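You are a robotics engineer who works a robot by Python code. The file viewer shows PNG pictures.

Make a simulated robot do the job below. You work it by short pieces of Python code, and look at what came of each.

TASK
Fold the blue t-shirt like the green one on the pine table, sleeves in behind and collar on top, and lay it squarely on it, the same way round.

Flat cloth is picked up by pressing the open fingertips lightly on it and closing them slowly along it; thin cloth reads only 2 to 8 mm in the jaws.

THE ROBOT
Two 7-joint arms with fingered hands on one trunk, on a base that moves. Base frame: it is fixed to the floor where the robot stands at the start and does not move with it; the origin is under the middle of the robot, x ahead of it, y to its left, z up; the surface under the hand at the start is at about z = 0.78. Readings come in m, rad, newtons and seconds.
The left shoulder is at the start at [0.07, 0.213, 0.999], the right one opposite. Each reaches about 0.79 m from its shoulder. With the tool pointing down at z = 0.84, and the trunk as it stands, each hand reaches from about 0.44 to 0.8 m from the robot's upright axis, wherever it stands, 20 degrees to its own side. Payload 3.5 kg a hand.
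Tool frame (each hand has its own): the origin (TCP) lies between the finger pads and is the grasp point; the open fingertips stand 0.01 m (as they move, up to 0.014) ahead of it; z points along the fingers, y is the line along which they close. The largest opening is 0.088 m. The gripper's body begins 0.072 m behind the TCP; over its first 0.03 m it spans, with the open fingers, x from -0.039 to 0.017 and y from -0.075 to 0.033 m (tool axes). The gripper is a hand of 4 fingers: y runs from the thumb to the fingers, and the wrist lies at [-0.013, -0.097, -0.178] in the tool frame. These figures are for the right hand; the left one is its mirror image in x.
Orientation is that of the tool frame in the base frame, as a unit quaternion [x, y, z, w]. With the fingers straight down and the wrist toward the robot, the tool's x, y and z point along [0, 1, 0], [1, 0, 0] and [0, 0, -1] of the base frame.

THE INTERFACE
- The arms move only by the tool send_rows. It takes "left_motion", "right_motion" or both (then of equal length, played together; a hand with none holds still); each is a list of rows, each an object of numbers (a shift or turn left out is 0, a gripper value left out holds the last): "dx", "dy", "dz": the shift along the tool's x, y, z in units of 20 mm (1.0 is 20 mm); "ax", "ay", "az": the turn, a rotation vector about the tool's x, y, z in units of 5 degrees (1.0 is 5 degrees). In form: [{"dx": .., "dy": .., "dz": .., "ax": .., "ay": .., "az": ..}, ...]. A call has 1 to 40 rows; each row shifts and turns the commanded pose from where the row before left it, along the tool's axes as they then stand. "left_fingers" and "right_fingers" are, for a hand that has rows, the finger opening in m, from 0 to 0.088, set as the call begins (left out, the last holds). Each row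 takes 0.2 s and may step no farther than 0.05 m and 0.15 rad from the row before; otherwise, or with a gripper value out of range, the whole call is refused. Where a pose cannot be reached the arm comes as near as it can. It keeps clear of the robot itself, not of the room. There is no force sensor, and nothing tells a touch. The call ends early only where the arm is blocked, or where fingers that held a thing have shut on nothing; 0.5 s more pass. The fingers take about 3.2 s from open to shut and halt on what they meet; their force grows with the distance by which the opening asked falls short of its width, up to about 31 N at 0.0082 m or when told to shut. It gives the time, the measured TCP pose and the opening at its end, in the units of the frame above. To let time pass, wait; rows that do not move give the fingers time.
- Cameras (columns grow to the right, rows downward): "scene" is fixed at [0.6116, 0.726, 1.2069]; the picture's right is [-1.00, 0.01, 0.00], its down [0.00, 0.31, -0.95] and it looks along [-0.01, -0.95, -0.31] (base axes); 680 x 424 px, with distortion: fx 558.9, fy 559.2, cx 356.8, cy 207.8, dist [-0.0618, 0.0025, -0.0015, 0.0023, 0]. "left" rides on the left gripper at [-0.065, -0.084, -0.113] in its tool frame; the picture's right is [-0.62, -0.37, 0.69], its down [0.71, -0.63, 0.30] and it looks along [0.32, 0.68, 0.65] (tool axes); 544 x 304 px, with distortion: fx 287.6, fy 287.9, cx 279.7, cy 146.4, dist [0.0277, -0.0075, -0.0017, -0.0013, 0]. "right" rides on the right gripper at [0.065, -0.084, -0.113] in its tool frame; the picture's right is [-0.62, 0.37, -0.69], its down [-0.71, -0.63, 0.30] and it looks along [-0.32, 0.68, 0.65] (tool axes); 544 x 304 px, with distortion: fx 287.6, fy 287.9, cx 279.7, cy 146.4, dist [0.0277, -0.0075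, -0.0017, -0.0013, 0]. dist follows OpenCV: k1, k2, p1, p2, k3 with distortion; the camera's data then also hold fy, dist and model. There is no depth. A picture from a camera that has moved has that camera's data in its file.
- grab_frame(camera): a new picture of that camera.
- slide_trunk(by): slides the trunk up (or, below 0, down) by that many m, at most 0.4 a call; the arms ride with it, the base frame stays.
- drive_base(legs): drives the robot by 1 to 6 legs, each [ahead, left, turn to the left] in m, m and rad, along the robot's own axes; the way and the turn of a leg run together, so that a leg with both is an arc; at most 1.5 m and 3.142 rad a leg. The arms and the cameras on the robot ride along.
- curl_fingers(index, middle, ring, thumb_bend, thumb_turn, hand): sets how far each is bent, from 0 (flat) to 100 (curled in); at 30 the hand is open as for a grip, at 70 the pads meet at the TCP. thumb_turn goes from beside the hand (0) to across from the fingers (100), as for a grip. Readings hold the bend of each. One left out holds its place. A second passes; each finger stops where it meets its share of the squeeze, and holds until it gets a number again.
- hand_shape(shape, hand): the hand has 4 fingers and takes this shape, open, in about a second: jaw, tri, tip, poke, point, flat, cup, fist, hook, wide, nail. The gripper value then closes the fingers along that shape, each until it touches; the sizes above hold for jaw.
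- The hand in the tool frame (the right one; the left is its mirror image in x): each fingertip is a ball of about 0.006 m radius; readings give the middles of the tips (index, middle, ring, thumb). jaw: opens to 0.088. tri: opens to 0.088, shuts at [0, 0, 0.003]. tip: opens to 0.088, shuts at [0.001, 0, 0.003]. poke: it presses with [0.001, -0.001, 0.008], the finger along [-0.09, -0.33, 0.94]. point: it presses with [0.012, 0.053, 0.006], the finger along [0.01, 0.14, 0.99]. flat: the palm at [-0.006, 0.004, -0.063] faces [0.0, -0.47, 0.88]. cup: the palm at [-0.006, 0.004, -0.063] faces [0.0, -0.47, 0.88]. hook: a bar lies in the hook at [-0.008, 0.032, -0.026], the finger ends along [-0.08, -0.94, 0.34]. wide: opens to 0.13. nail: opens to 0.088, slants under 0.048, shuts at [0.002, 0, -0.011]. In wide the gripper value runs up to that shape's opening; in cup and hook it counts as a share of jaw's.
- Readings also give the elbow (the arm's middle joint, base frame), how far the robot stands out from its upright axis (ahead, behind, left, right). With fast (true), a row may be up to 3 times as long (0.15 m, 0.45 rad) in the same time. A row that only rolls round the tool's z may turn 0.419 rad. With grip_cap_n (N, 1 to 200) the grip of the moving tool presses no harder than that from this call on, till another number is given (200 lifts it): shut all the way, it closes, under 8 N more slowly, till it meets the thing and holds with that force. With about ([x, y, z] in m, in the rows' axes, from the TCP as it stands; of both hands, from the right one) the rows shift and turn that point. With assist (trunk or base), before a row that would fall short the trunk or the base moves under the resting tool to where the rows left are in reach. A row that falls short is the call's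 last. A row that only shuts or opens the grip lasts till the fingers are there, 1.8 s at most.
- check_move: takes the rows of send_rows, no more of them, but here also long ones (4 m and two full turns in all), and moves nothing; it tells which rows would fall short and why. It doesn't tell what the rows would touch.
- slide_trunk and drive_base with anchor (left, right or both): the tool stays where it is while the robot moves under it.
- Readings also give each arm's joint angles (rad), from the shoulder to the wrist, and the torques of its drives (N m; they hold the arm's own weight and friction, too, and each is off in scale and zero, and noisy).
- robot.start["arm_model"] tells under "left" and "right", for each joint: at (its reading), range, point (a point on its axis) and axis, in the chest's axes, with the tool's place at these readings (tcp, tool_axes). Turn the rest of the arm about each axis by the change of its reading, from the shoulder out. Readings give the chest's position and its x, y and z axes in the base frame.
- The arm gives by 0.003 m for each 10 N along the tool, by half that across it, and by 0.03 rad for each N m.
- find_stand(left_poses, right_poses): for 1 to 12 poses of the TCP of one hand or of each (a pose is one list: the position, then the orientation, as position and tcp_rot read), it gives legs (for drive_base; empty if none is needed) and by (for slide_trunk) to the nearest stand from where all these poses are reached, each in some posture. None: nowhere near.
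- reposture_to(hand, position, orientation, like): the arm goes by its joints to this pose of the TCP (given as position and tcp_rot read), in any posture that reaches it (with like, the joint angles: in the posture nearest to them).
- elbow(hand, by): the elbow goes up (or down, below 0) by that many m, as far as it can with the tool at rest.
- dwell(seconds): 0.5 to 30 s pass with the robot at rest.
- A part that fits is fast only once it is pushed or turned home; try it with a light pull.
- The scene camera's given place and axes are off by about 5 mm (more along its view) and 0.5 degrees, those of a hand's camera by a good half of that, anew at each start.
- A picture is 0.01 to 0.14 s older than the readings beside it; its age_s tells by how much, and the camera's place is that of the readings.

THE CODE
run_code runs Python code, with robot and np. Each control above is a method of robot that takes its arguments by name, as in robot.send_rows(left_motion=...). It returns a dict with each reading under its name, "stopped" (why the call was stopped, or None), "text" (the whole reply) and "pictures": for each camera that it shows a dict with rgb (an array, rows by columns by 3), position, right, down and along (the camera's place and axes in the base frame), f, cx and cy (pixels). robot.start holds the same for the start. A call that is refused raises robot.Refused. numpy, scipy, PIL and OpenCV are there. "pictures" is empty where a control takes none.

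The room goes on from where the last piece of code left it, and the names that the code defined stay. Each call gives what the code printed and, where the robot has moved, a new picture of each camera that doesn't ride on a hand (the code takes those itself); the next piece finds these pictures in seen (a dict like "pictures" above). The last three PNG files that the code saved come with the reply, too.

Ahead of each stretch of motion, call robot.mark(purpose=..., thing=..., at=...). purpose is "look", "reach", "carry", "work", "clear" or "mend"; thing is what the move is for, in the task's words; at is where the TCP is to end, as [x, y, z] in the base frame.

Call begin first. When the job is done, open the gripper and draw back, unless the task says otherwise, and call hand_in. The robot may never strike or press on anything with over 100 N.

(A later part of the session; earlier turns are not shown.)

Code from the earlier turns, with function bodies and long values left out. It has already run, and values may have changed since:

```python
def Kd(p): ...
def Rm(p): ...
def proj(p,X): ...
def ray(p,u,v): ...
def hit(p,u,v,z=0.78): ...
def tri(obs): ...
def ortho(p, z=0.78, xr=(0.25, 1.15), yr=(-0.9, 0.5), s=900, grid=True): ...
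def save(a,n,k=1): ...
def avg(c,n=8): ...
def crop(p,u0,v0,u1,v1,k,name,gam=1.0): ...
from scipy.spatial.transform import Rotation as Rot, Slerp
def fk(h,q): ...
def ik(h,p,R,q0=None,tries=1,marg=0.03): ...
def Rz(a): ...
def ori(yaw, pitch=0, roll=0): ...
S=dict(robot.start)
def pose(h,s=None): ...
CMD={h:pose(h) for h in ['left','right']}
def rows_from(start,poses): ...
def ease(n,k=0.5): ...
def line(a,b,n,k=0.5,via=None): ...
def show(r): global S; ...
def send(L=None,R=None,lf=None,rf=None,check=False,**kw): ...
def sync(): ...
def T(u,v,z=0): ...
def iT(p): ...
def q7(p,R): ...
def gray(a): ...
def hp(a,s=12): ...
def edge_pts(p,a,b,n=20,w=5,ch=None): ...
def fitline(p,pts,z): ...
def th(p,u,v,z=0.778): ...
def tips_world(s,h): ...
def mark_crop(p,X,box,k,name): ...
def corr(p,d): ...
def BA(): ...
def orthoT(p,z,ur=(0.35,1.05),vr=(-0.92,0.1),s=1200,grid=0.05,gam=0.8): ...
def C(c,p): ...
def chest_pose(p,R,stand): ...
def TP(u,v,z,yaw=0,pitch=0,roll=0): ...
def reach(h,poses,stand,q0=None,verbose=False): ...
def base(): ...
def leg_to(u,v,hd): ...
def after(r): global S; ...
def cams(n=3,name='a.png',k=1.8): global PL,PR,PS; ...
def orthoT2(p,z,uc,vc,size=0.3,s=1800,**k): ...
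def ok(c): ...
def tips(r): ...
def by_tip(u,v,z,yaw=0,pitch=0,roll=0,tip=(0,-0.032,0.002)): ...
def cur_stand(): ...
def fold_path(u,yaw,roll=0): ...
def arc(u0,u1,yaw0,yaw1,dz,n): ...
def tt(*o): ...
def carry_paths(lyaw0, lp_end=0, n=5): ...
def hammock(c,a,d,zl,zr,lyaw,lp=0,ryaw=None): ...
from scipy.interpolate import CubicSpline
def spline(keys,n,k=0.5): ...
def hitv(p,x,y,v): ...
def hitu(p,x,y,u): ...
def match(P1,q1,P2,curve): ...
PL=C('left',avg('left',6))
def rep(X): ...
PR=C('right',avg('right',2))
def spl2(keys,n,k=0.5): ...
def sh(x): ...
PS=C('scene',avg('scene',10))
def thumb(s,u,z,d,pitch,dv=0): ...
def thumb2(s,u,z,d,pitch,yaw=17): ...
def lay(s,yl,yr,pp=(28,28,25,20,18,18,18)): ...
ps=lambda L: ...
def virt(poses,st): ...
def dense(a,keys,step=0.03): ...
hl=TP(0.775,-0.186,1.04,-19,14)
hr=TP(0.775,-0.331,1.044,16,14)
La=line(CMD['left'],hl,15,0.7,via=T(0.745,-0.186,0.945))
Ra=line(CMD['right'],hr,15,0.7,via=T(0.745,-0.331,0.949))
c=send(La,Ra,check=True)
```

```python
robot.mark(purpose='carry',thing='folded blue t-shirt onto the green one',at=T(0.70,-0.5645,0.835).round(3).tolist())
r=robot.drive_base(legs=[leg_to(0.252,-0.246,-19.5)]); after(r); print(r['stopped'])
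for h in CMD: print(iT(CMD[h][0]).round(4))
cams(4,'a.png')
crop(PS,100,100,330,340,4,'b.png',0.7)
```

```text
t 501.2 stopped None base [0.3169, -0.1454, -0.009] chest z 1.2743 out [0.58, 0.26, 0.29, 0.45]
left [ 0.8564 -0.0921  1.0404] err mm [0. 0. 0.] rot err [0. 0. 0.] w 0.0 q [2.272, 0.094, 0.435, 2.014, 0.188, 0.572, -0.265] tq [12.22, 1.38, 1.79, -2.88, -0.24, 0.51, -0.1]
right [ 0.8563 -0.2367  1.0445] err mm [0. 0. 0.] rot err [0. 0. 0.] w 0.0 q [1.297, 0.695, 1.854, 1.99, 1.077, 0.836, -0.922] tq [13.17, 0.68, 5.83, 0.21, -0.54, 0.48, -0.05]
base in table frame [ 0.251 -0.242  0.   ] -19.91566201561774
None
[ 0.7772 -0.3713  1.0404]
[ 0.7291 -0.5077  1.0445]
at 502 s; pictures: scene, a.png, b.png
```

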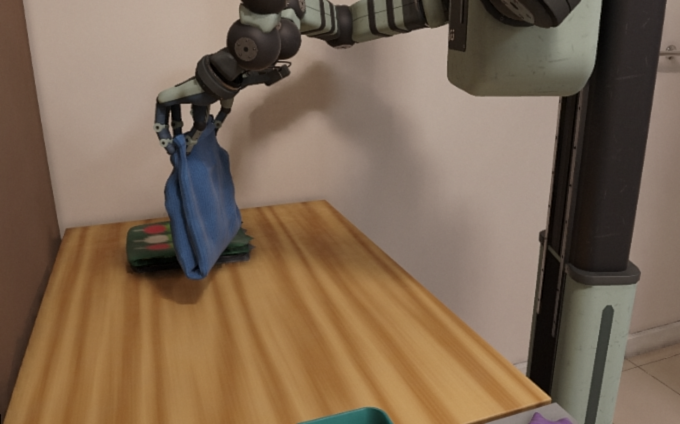

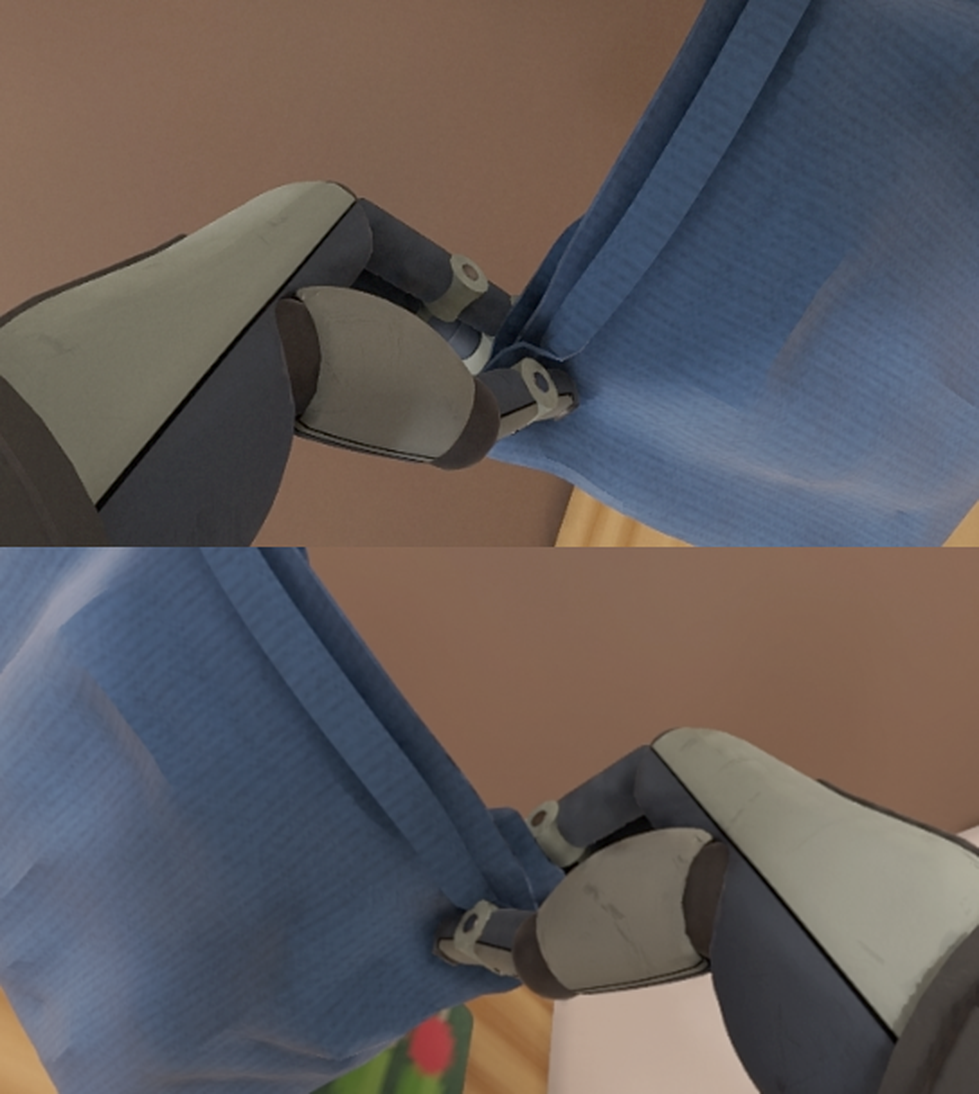

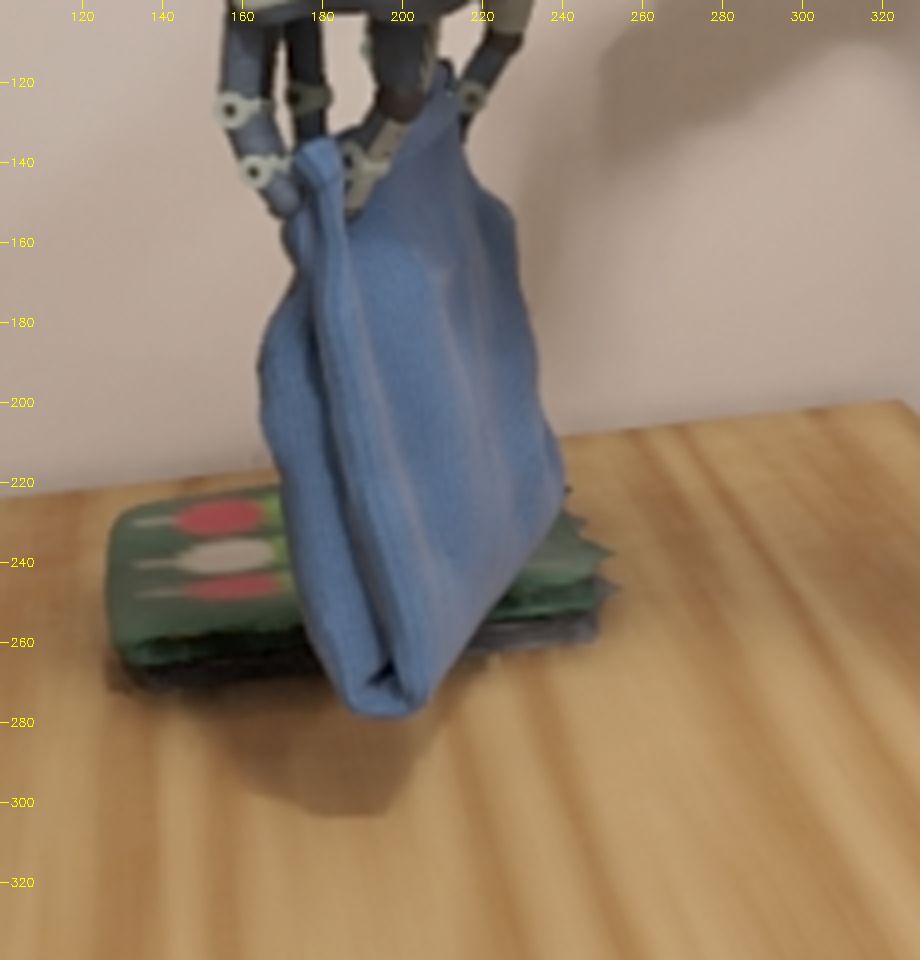

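```python
save(orthoT(PR,0.812,(0.70,0.95),(-0.80,-0.55),2400),'a.png')
def pair(uc,vc,z,ang,yl,yr,pitch,sep=0.1446,dz=0.004):
    a=np.radians(ang); dx,dy=-np.sin(a)*sep/2,np.cos(a)*sep/2
    return TP(uc+dx,vc+dy,z,yl,pitch),TP(uc-dx,vc-dy,z+dz,yr,pitch)
def pairs(keys,n,k=0.6):
    keys=np.array(keys,float); d=np.r_[0,np.cumsum(np.linalg.norm(np.diff(keys[:,:3],axis=0),axis=1)+1e-6)]
    cs=CubicSpline(d/d[-1],keys,bc_type='natural'); out=[pair(*cs(t)) for t in np.clip(ease(n,k),0,1)]
    return [o[0] for o in out],[o[1] for o in out]
k0=(0.7532,-0.4395,1.0404,-19.4,-38.9,-3.9,14)
La,Ra=pairs([k0,(0.815,-0.555,1.05,-9,-30,6,21),(0.893,-0.637,1.04,0,-22,15,27)],17,0.85)
Lb,Rb=pairs([(0.893,-0.637,1.04,0,-22,15,27),(0.893,-0.637,1.008,0,-22,15,28),(0.85,-0.637,0.958,0,-22,15,28),(0.78,-0.637,0.895,0,-21,16,27),(0.725,-0.637,0.852,0,-20,17,25),(0.70,-0.637,0.835,0,-20,17,24)],18,0.6)
c=send(La+Lb,Ra+Rb,check=True); print(c['text'][:500])
```

```text
every row is in reach
left fingertips at the last pose, as now bent (base frame): [[0.854, -0.306, 0.833], [0.851, -0.292, 0.832], [0.847, -0.277, 0.834], [0.84, -0.301, 0.828]]
right fingertips at the last pose, as now bent (base frame): [[0.897, -0.429, 0.836], [0.908, -0.442, 0.835], [0.909, -0.456, 0.838], [0.89, -0.441, 0.832]]
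at 502 s; pictures: scene, a.png
```

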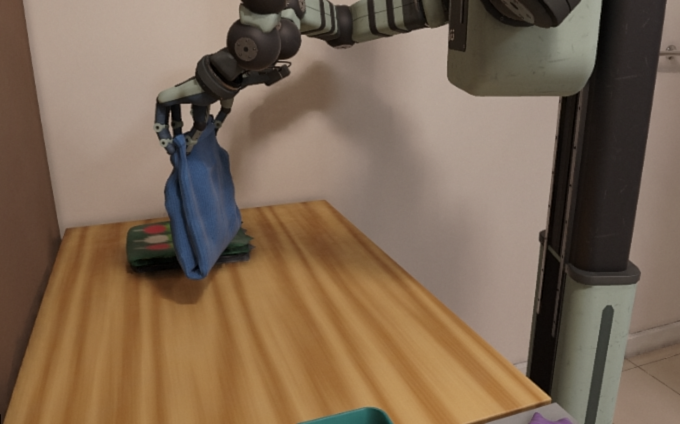

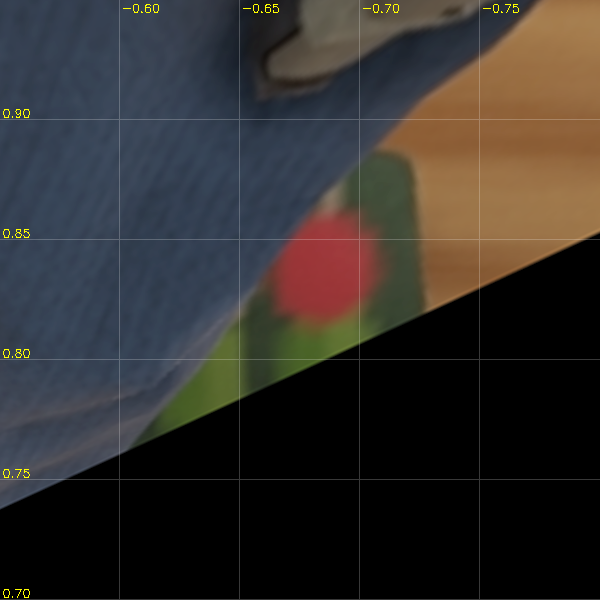

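```python
r=send(La,Ra)
cams(4,'a.png')
crop(PS,70,80,280,300,4,'b.png',0.7)
save(np.hstack([orthoT(PL,0.815,(0.66,0.95),(-0.80,-0.48),1600),orthoT(PR,0.815,(0.66,0.95),(-0.80,-0.48),1600)]),'c.png')
```

```text
t 506.1 stopped None base [0.3169, -0.1454, -0.009] chest z 1.2752 out [0.8, 0.26, 0.28, 0.38]
left [ 1.0305 -0.2369  1.0399] err mm [ 0.6 -0.9 -0.1] rot err [ 0.2 -0.  -0.2] w 0.0 q [1.667, -0.346, 0.798, 0.709, 0.641, 0.405, -0.36] tq [15.58, 0.68, 1.54, -3.92, -0.17, 0.58, -0.05]
right [ 1.0812 -0.3738  1.0431] err mm [ 3.3 -1.4 -0.9] rot err [ 0.   0.1 -0.1] w 0.0 q [1.41, 0.387, 1.646, 0.384, 0.438, -0.51, -1.941] tq [18.23, 1.71, 3.56, -0.04, -1.12, 0.03, -0.1]
at 506 s; pictures: scene, a.png, b.png, c.png
```

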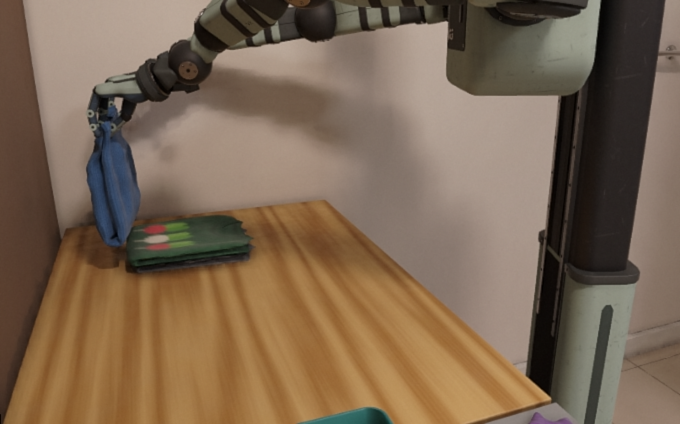

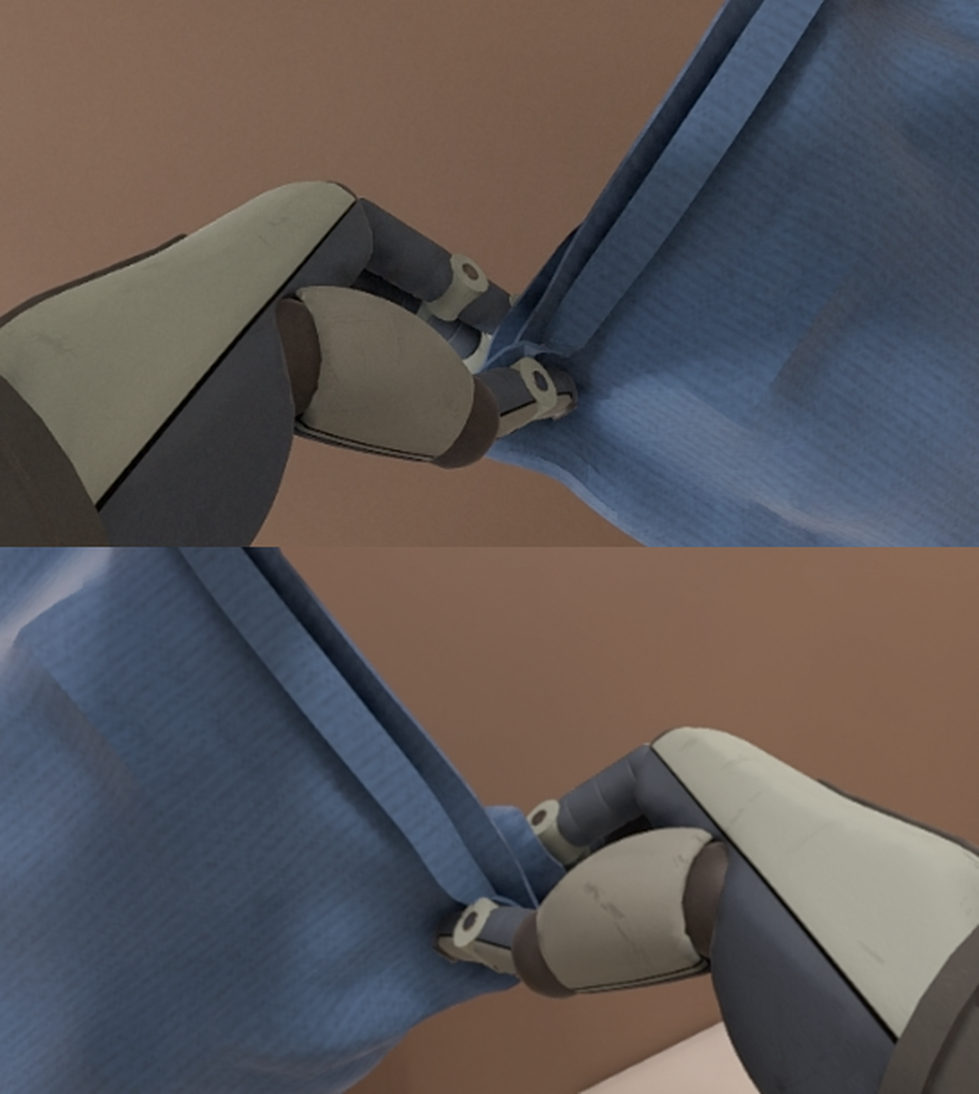

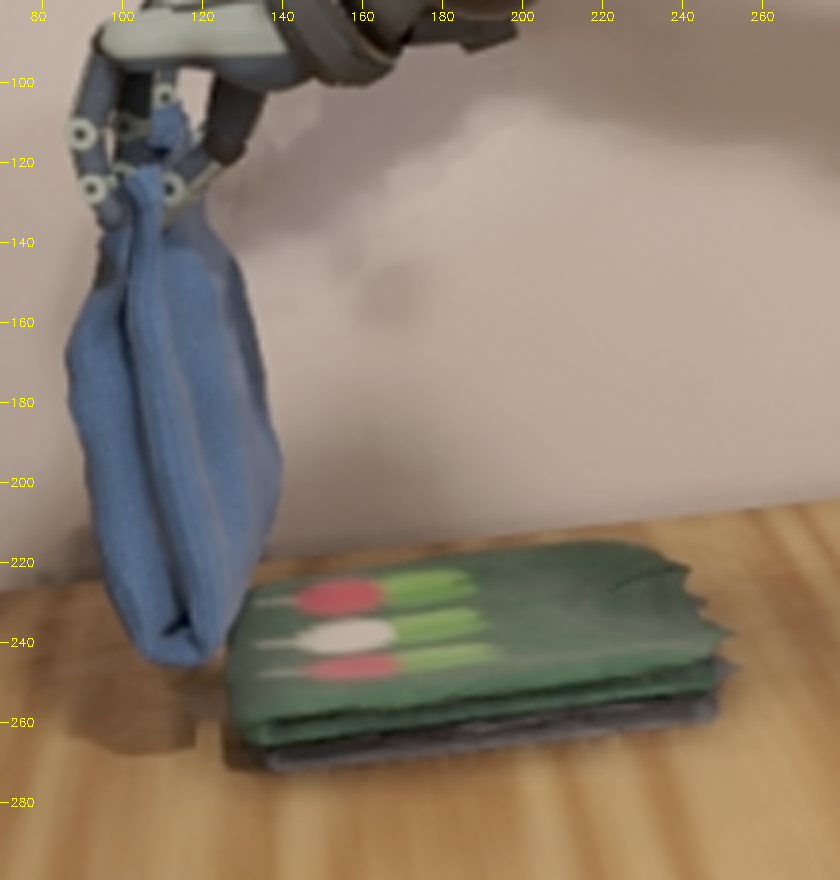

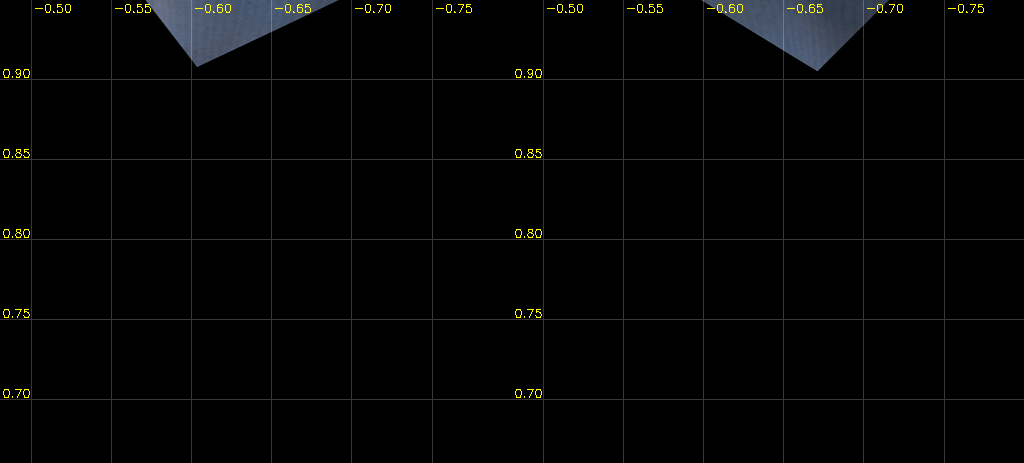

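```python
for z in (0.835,0.84,0.845): print(z,iT(hit(PS,114,245,z)).round(4))
for q,z in [((127,256),0.805),((126,245),0.81),((135,266),0.797),((190,261),0.797),((246,253),0.797),((190,253),0.812),((252,238),0.808),((241,221),0.808)]:
    print(q,iT(hit(PS,*q,z)).round(4))
for h in CMD: print(h,iT(pose(h)[0]).round(4),proj(PS,pose(h)[0][None]).round(1))
crop(PS,100,195,270,290,7,'a.png',0.65)
```

```text
0.835 [ 0.9093 -0.5527  0.835 ]
0.84 [ 0.9081 -0.5389  0.84  ]
0.845 [ 0.9069 -0.525   0.845 ]
(127, 256) [ 0.8906 -0.5672  0.805 ]
(126, 245) [ 0.8929 -0.614   0.81  ]
(135, 266) [ 0.8769 -0.5324  0.797 ]
(190, 261) [ 0.7788 -0.5227  0.797 ]
(246, 253) [ 0.673  -0.5267  0.797 ]
(190, 253) [ 0.7772 -0.5251  0.812 ]
(252, 238) [ 0.6521 -0.5747  0.808 ]
(241, 221) [ 0.6563 -0.6869  0.808 ]
left [ 0.8933 -0.5657  1.0399] [[108.9 131.9]]
right [ 0.8957 -0.7117  1.0431] [[111.6 118.2]]
at 506 s; pictures: a.png
```

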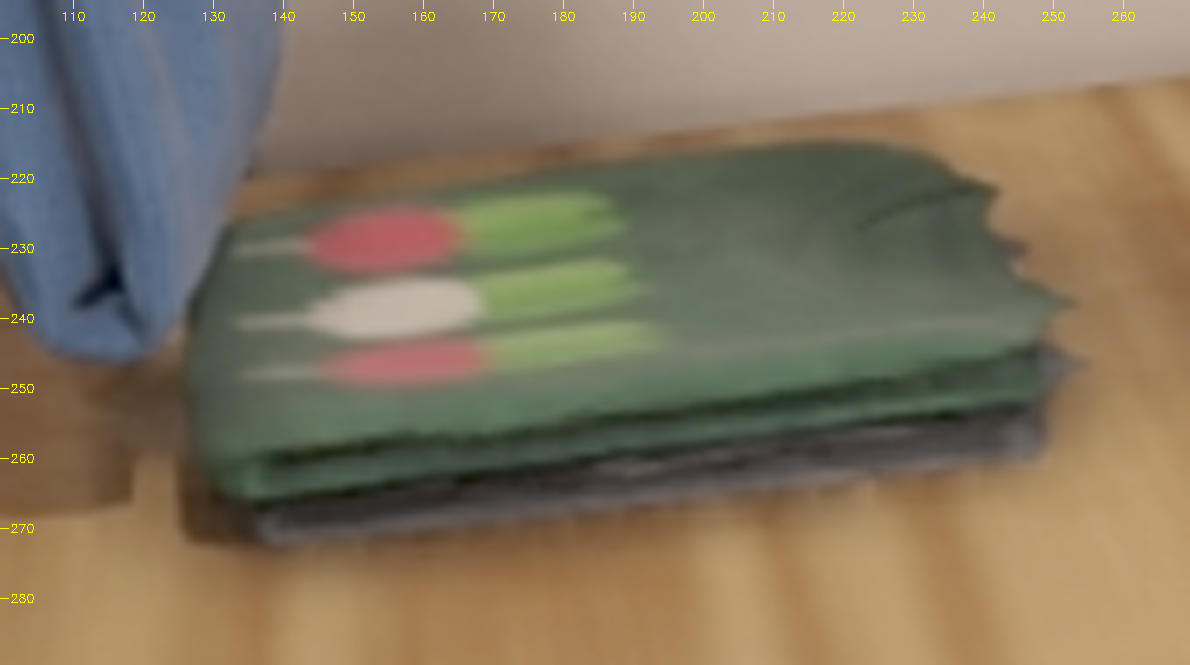

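```python
Lb,Rb=pairs([(0.893,-0.637,1.04,0,-22,15,27),(0.874,-0.637,1.008,0,-22,15,28),(0.832,-0.637,0.964,0,-22,15,28),(0.778,-0.637,0.910,0,-21,16,28),(0.735,-0.637,0.868,0,-20,17,28)],17,0.7)
c=send(Lb,Rb,check=True); print(c['text'][:200])
if ok(c):
    r=send(Lb,Rb)
    cams(4,'a.png')
    crop(PS,100,160,290,290,6,'b.png',0.65)
    save(np.hstack([orthoT(PL,0.812,(0.60,0.95),(-0.80,-0.48),1600),orthoT(PR,0.812,(0.60,0.95),(-0.80,-0.48),1600)]),'c.png')
```

```text
every row is in reach
left fingertips at the last pose, as now bent (base frame): [[0.888, -0.294, 0.867], [0.886, -0.28, 0.865], [0.88, -0.265, 0.867], [0.874, -0.289, 0.861]]
right fingertips at the
t 510.9 stopped None base [0.3169, -0.1454, -0.009] chest z 1.2747 out [0.65, 0.26, 0.28, 0.49]
left [ 0.8819 -0.2889  0.8679] err mm [ 1.1 -0.4 -0.1] rot err [-0.1  0.3 -0. ] w 0.0 q [1.178, -0.332, 1.033, 0.885, 0.464, 1.103, -0.63] tq [12.17, -3.41, 3.38, -0.72, -0.58, 0.46, -0.06]
right [ 0.9295 -0.4254  0.8707] err mm [ 0.6 -0.5 -1.3] rot err [ 0.2  0.  -0.3] w 0.0 q [0.798, 0.855, 1.901, 1.094, 0.124, -0.346, -2.094] tq [12.4, 5.93, 5.13, 1.17, -1.03, -0.2, -0.01]
at 512 s; pictures: scene, a.png, b.png, c.png
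```

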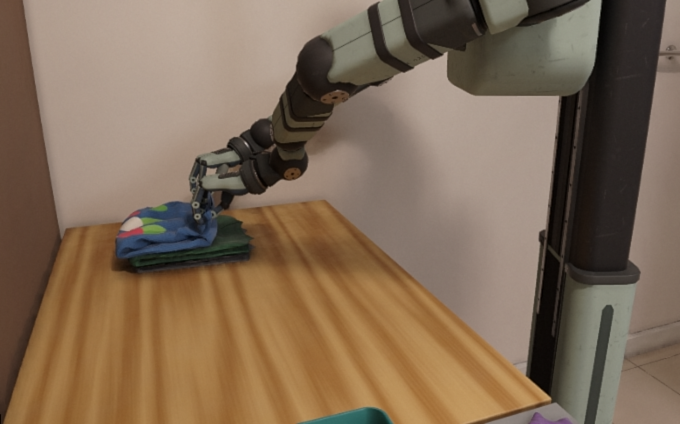

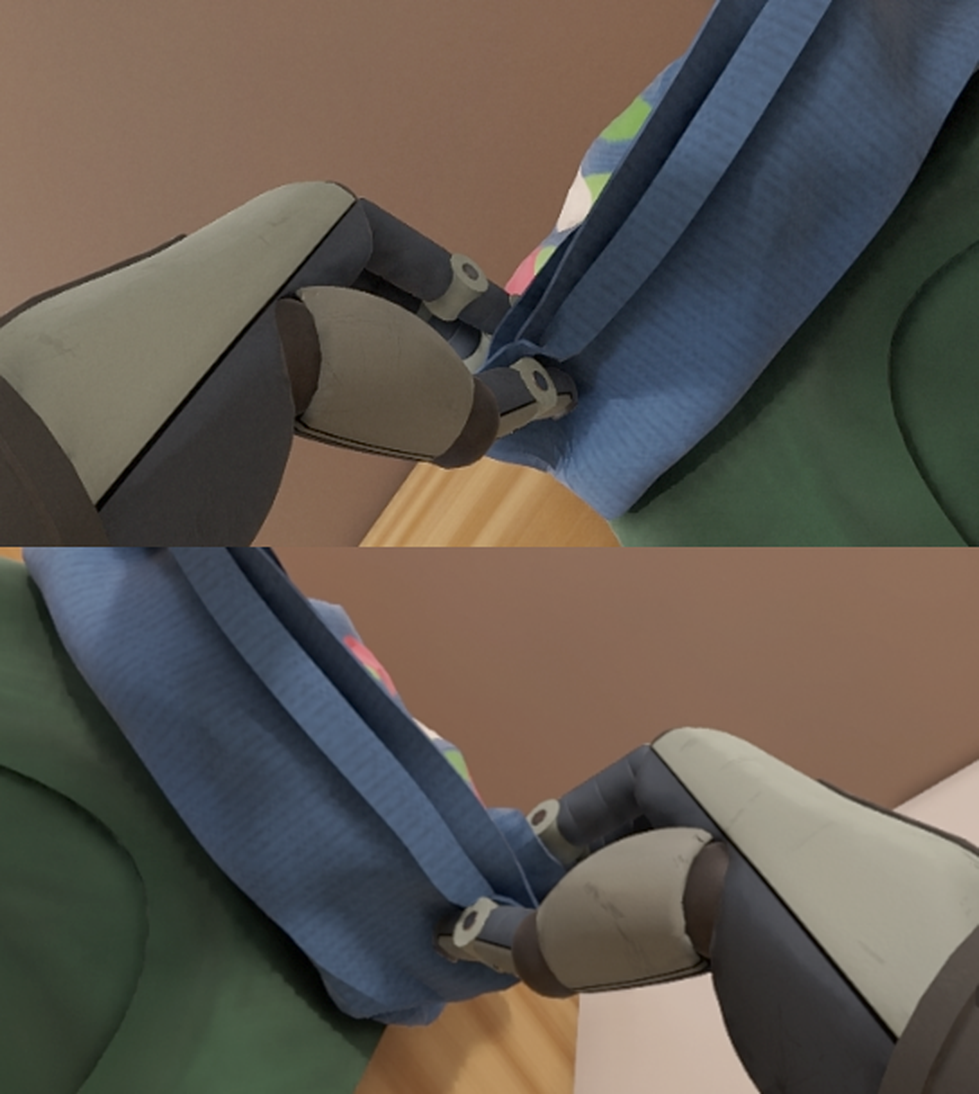

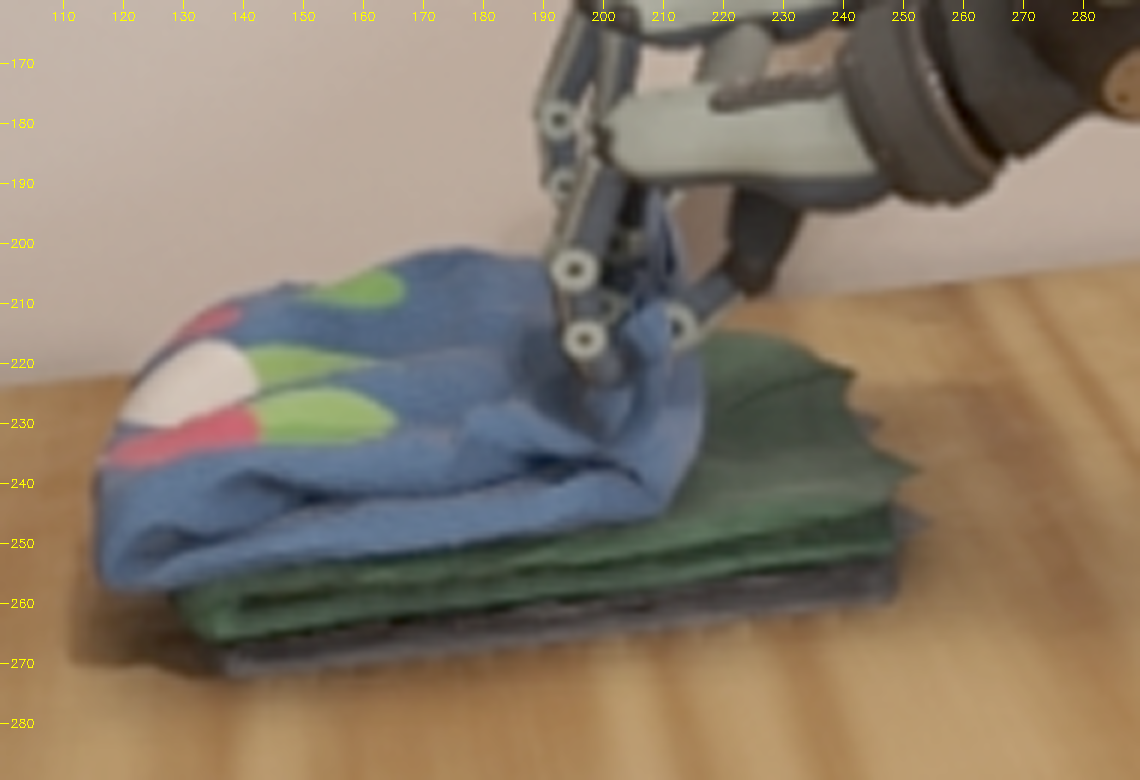

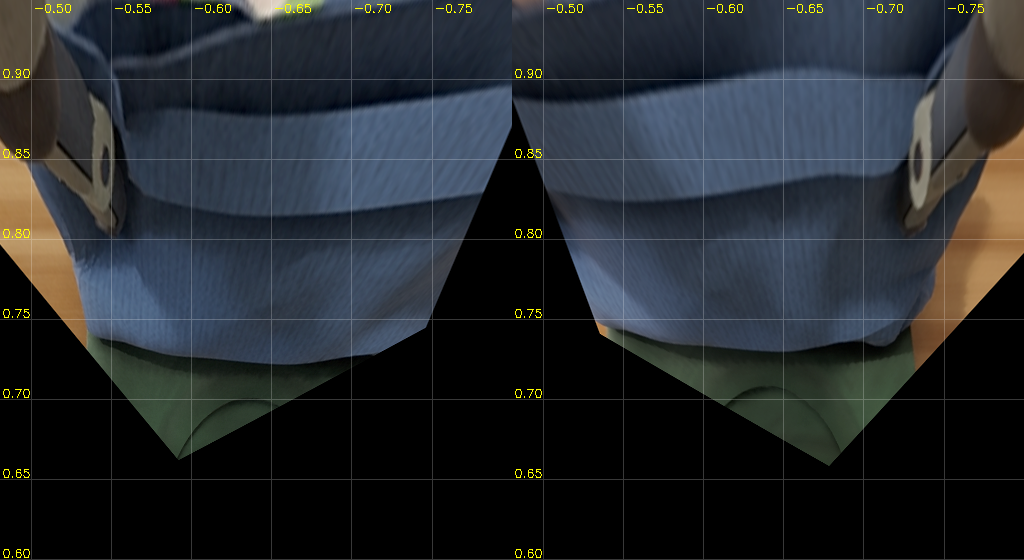

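```python
Lb,Rb=pairs([(0.735,-0.637,0.868,0,-20,17,28),(0.710,-0.637,0.850,0,-20,17,30),(0.690,-0.637,0.838,0,-20,17,32)],7,0.7)
c=send(Lb,Rb,check=True); print(c['text'][:200])
if ok(c):
    r=send(Lb,Rb)
    cams(4,'a.png')
    crop(PS,100,160,290,290,6,'b.png',0.65)
    save(np.hstack([orthoT(PL,0.812,(0.60,0.95),(-0.80,-0.48),1600),orthoT(PR,0.812,(0.60,0.95),(-0.80,-0.48),1600)]),'c.png')
```

```text
every row is in reach
left fingertips at the last pose, as now bent (base frame): [[0.845, -0.309, 0.837], [0.843, -0.295, 0.835], [0.837, -0.28, 0.837], [0.832, -0.304, 0.83]]
right fingertips at the
t 514.4 stopped None base [0.317, -0.1454, -0.009] chest z 1.2746 out [0.6, 0.26, 0.28, 0.5]
left [ 0.8388 -0.3035  0.8387] err mm [ 0.4 -0.1  0.7] rot err [-0.  -0.1 -0.2] w 0.0 q [0.962, -0.314, 1.0, 0.878, -0.155, 1.264, -1.178] tq [10.2, -5.37, 2.85, 0.4, -0.82, 0.25, 0.0]
right [ 0.8871 -0.44    0.8418] err mm [ 0.7 -0.2 -0.2] rot err [ 0.4 -0.   0.1] w 0.0 q [0.602, 0.897, 1.979, 1.119, -0.024, -0.445, -2.138] tq [9.25, 6.85, 4.51, 1.36, -0.88, -0.14, -0.03]
at 516 s; pictures: scene, a.png, b.png, c.png
```

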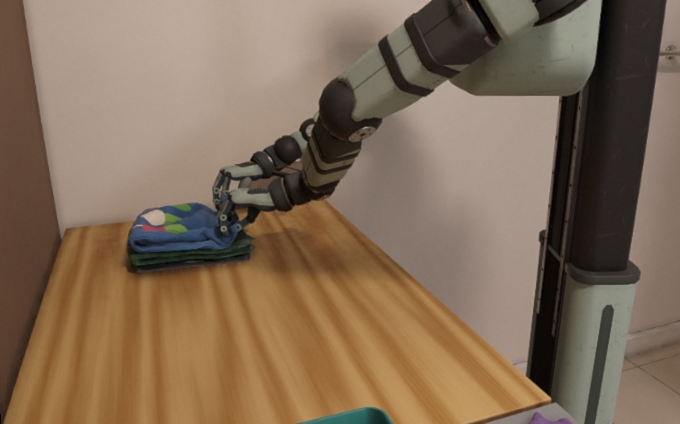

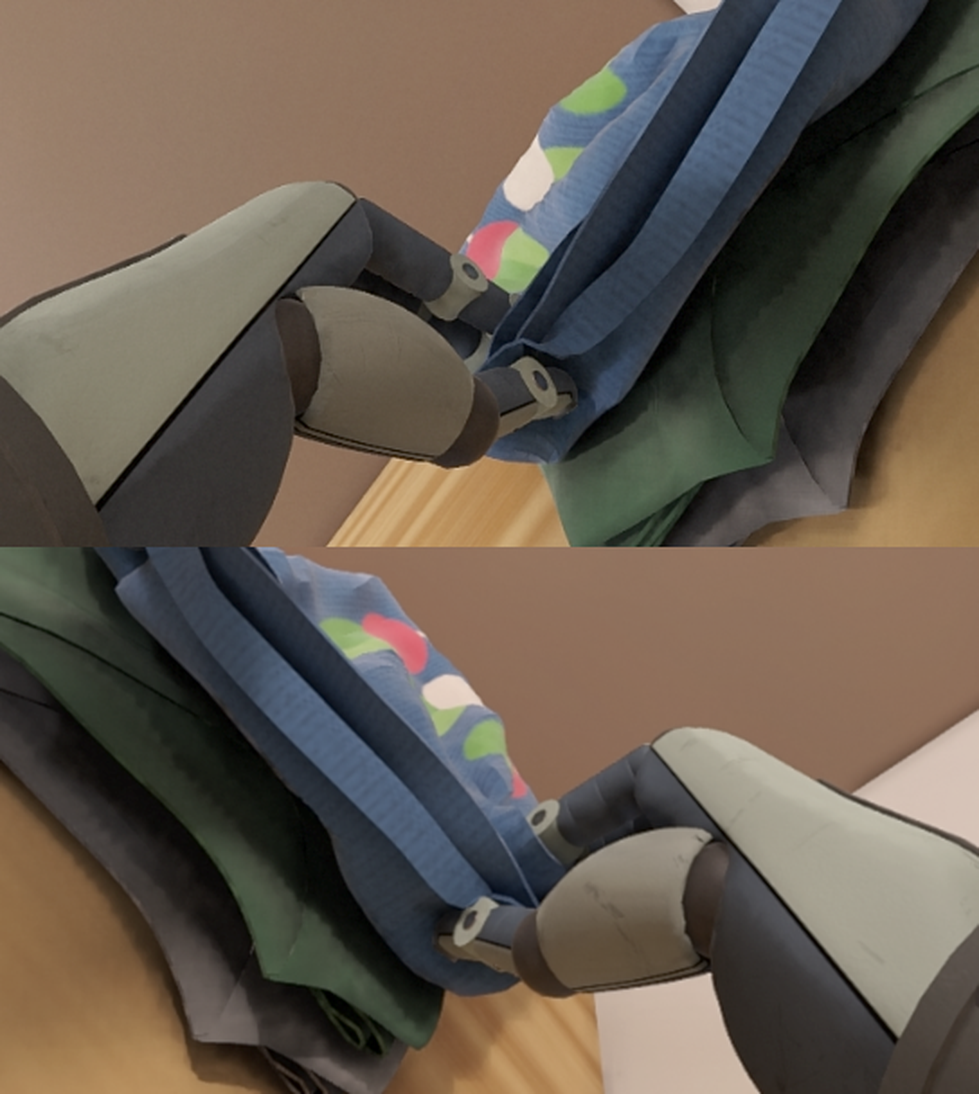

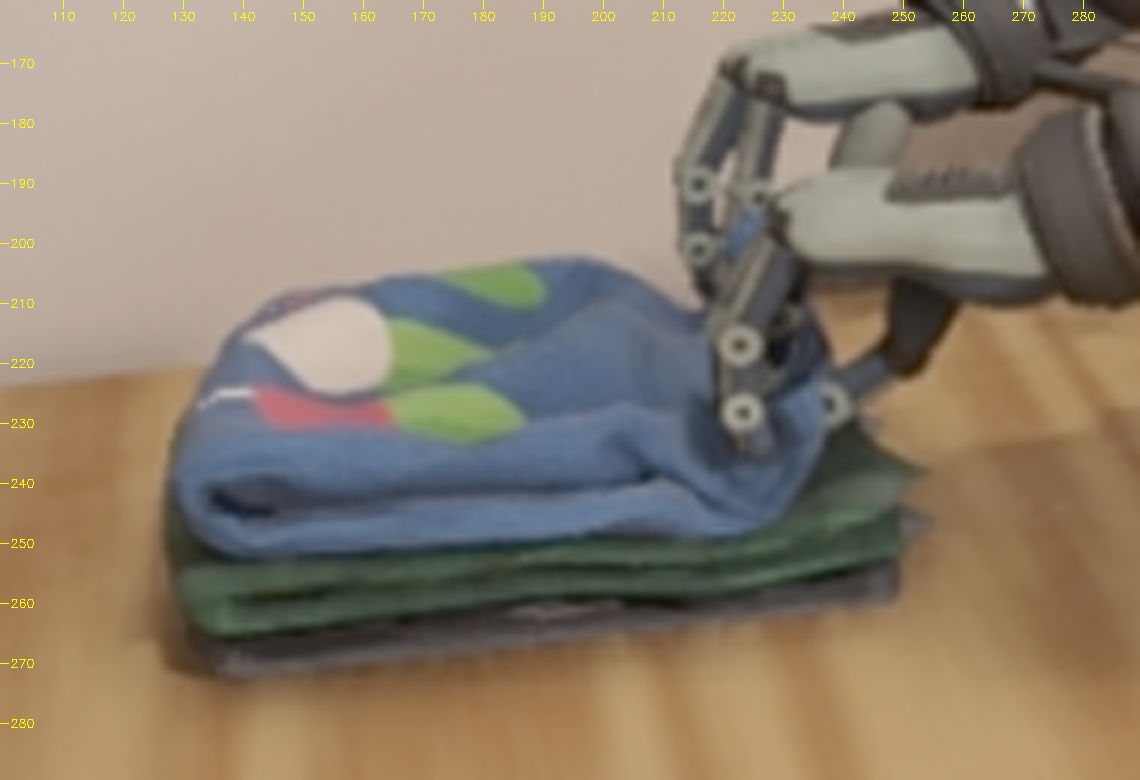

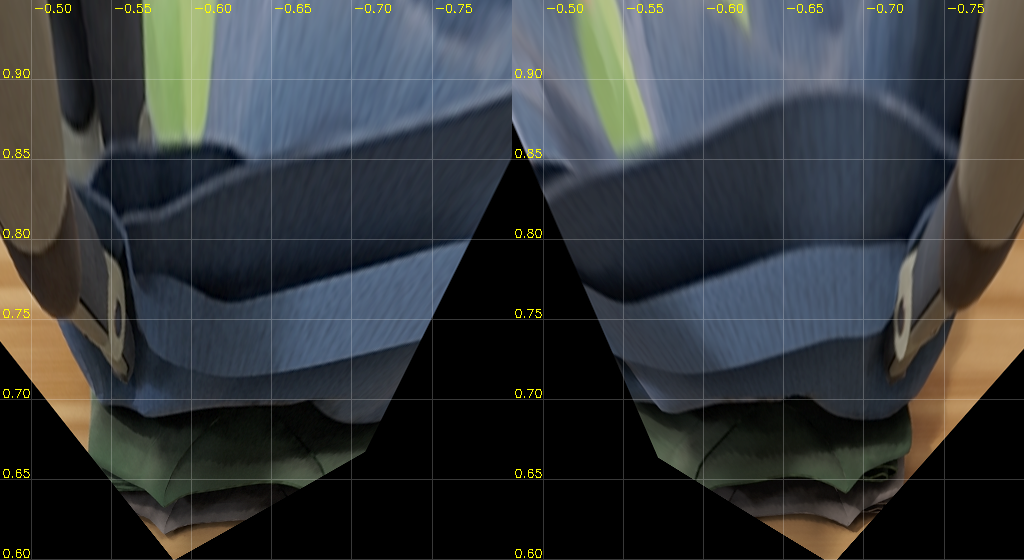

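```python
def fing(s,u,z,d,pitch,yaw=None,v=None,roll=0):
    yaw=(-20 if s>0 else 17) if yaw is None else yaw
    return by_tip(u,v,z,yaw,pitch,roll,tip=(0,d/2,0.003))
o=0.056; d1=o+0.012
f0={h:iT(CMD[h][0]+CMD[h][1]@np.array([0,0.005,0.003])) for h in CMD}; print(f0)
O={}
for s,h in ((1,'left'),(-1,'right')):
    seq=[]
    for i in range(11):
        t=(i+1)/11; d=min(d1,0.012+0.0055*(i+1.6))
        seq.append(fing(s,f0[h][0]-0.008*t,f0[h][2]-0.004*min(1,2*t),d,np.interp(t,[0,0.45,1],[32,18,9]),v=f0[h][1]-s*0.008*t))
    O[h]=seq
    print([iT(p+R@np.array([0,-min(d1,0.012+0.0055*(i+1.6))/2,0.003])).round(3).tolist() for i,(p,R) in enumerate(seq)])
c=send(O['left'],O['right'],check=True); print(c['text'][:300])
if ok(c):
    robot.mark(purpose='clear',thing='folded blue t-shirt: let go',at=O['left'][-1][0].round(3).tolist())
    r=send(O['left'],O['right'],lf=o,rf=o)
    for h in CMD: print(h,[iT(t).round(4).tolist() for t in tips_world(S,h)])
    cams(4,'a.png')
    crop(PS,100,160,290,290,6,'b.png',0.65)
    save(np.hstack([orthoT(PL,0.82,(0.60,0.95),(-0.80,-0.48),1600),orthoT(PR,0.82,(0.60,0.95),(-0.80,-0.48),1600)]),'c.png')
```

```text
{'left': array([ 0.69547841, -0.56669398,  0.83810545]), 'right': array([ 0.69557526, -0.70759547,  0.84210545])}
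[[0.678, -0.561, 0.827], [0.672, -0.56, 0.825], [0.666, -0.559, 0.823], [0.66, -0.558, 0.822], [0.654, -0.556, 0.821], [0.648, -0.555, 0.82], [0.642, -0.554, 0.82], [0.635, -0.553, 0.82], [0.629, -0.552, 0.821], [0.625, -0.551, 0.822], [0.624, -0.552, 0.823]]
[[0.677, -0.712, 0.831], [0.672, -0.713, 0.829], [0.666, -0.714, 0.827], [0.659, -0.715, 0.826], [0.653, -0.716, 0.825], [0.647, -0.717, 0.824], [0.641, -0.718, 0.824], [0.635, -0.719, 0.824], [0.628, -0.72, 0.825], [0.624, -0.72, 0.826], [0.623, -0.719, 0.827]]
every row is in reach
left fingertips at the last pose, as now bent (base frame): [[0.811, -0.318, 0.828], [0.809, -0.304, 0.827], [0.804, -0.289, 0.831], [0.796, -0.314, 0.827]]
right fingertips at the last pose, as now bent (base frame): [[0.855, -0.444, 0.832], [0.865, -0.458, 0.83], [0.867, -0.4
t 518.3 stopped None base [0.3169, -0.1454, -0.009] chest z 1.2746 out [0.59, 0.26, 0.27, 0.52]
left [ 0.8055 -0.3127  0.8319] err mm [0.2 0.7 0.2] rot err [ 0.1  0.1 -0.2] w 0.0582 q [0.855, -0.223, 1.546, 1.009, 0.166, 1.22, -1.395] tq [11.19, -6.05, 3.61, 2.88, -0.8, 0.08, -0.02]
right [ 0.8536 -0.4529  0.8351] err mm [ 0.1 -1.2 -0.6] rot err [ 0.1 -0.   0.1] w 0.04 q [0.822, 1.002, 1.833, 1.323, 0.375, -0.112, -2.072] tq [10.49, 5.44, 5.21, 1.02, -0.77, -0.31, -0.04]
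left [[0.6872, -0.5794, 0.8334], [0.6907, -0.5651, 0.8346], [0.6947, -0.5525, 0.8374], [0.6239, -0.5507, 0.8231]]
right [[0.6785, -0.6983, 0.8364], [0.6824, -0.711, 0.8367], [0.6806, -0.7267, 0.8389], [0.6306, -0.719, 0.8273]]
at 518 s; pictures: scene, a.png, b.png, c.png
```

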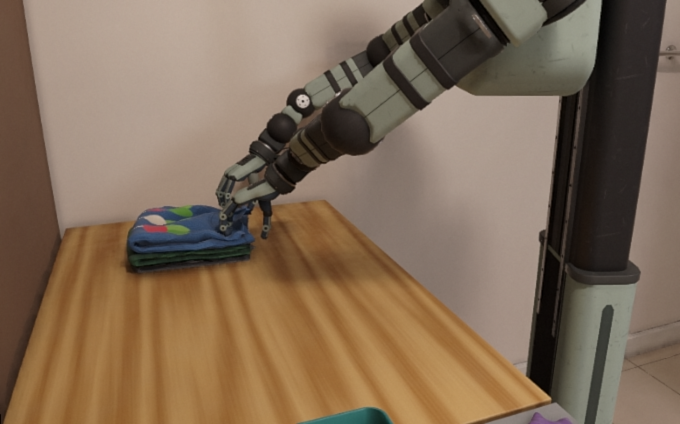

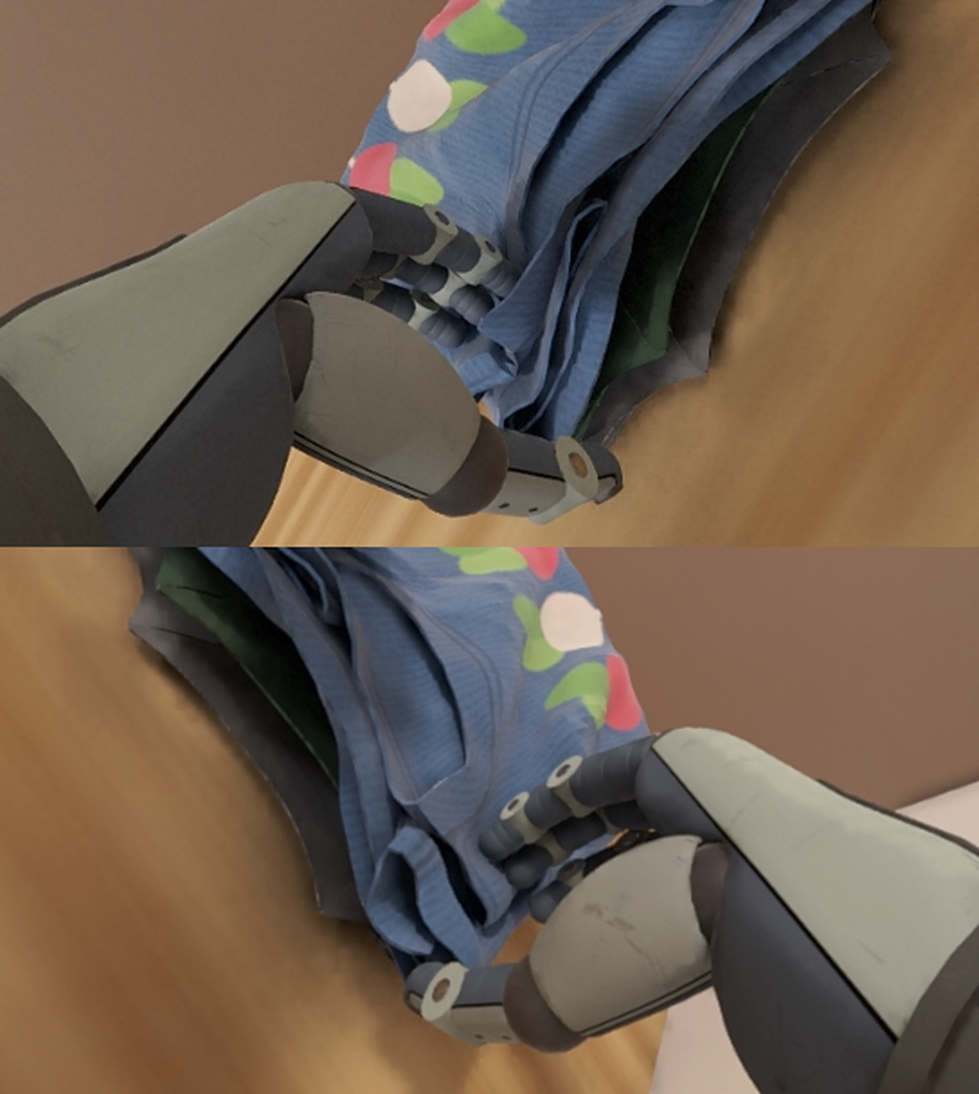

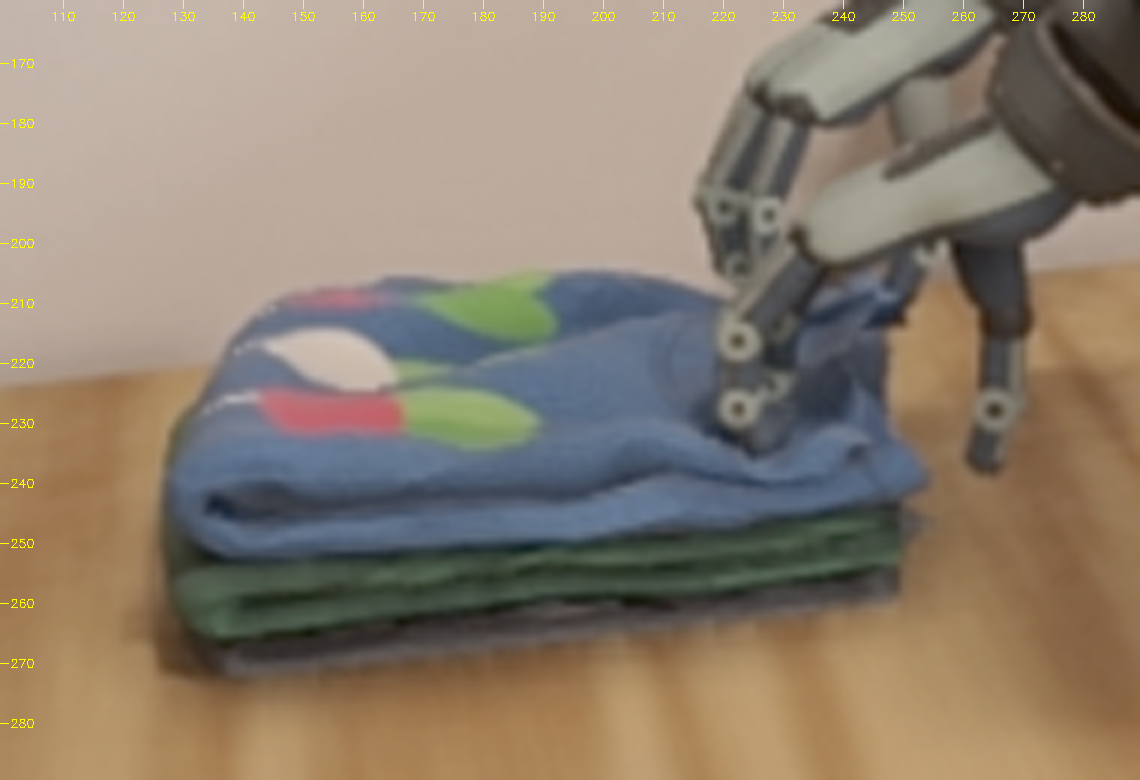

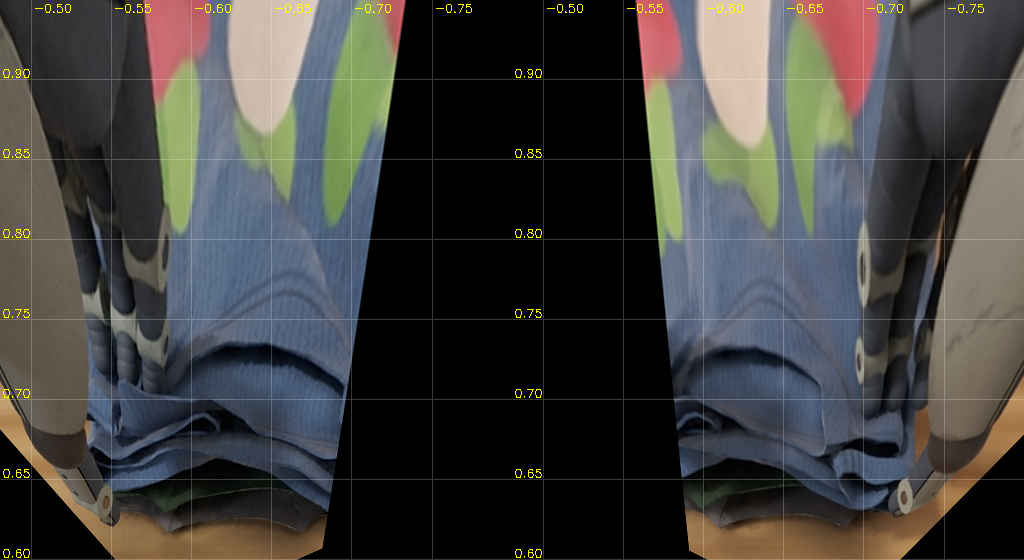

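```python
def shift(P,du,dv,dz,yaw,pitch):
    x=iT(P[0]); return TP(x[0]+du,x[1]+dv,x[2]+dz,yaw,pitch)
sl=shift(CMD['left'],-0.042,0,-0.003,-20,6); sr=shift(CMD['right'],-0.035,0,-0.001,17,6)
ul=TP(0.625,-0.55,0.93,-24,4); ur_=TP(0.635,-0.70,0.935,14,4)
La=line(CMD['left'],sl,6,0.3)+line(sl,ul,7,0.6,via=T(0.598,-0.56,0.86)); Ra=line(CMD['right'],sr,6,0.3)+line(sr,ur_,7,0.6,via=T(0.603,-0.71,0.865))
c=send(La,Ra,check=True); print(c['text'][:400])
if ok(c):
    robot.mark(purpose='clear',thing='folded blue t-shirt: smooth the collar and draw back',at=ul[0].round(3).tolist())
    r=send(La,Ra)
    cams(4,'a.png')
    crop(PS,100,160,290,290,6,'b.png',0.65)
    save(np.hstack([orthoT(PL,0.83,(0.60,0.95),(-0.80,-0.48),1600),orthoT(PR,0.83,(0.60,0.95),(-0.80,-0.48),1600)]),'c.png')
```

```text
every row is in reach
left fingertips at the last pose, as now bent (base frame): [[0.807, -0.319, 0.928], [0.808, -0.305, 0.929], [0.808, -0.291, 0.932], [0.738, -0.309, 0.924]]
right fingertips at the last pose, as now bent (base frame): [[0.851, -0.431, 0.933], [0.859, -0.443, 0.933], [0.861, -0.458, 0.936], [0.81, -0.464, 0.929]]
t 521.5 stopped None base [0.3169, -0.1454, -0.009] chest z 1.2743 out [0.58, 0.26, 0.27, 0.55]
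left [ 0.7721 -0.3107  0.9298] err mm [-0.1  0.5 -0.2] rot err [ 0.3  0.2 -0.1] w 0.0592 q [0.766, -0.148, 1.932, 1.429, 0.442, 1.538, -1.545] tq [11.21, -5.93, 3.34, 3.71, -0.66, -0.06, 0.05]
right [ 0.8319 -0.45    0.9342] err mm [ 0.4 -0.7 -0.8] rot err [ 0.1 -0.2 -0.2] w 0.055 q [0.99, 1.189, 1.897, 1.691, 0.66, 0.084, -1.833] tq [9.71, 4.62, 6.17, 0.97, -0.9, -0.19, -0.03]
at 522 s; pictures: scene, a.png, b.png, c.png
```

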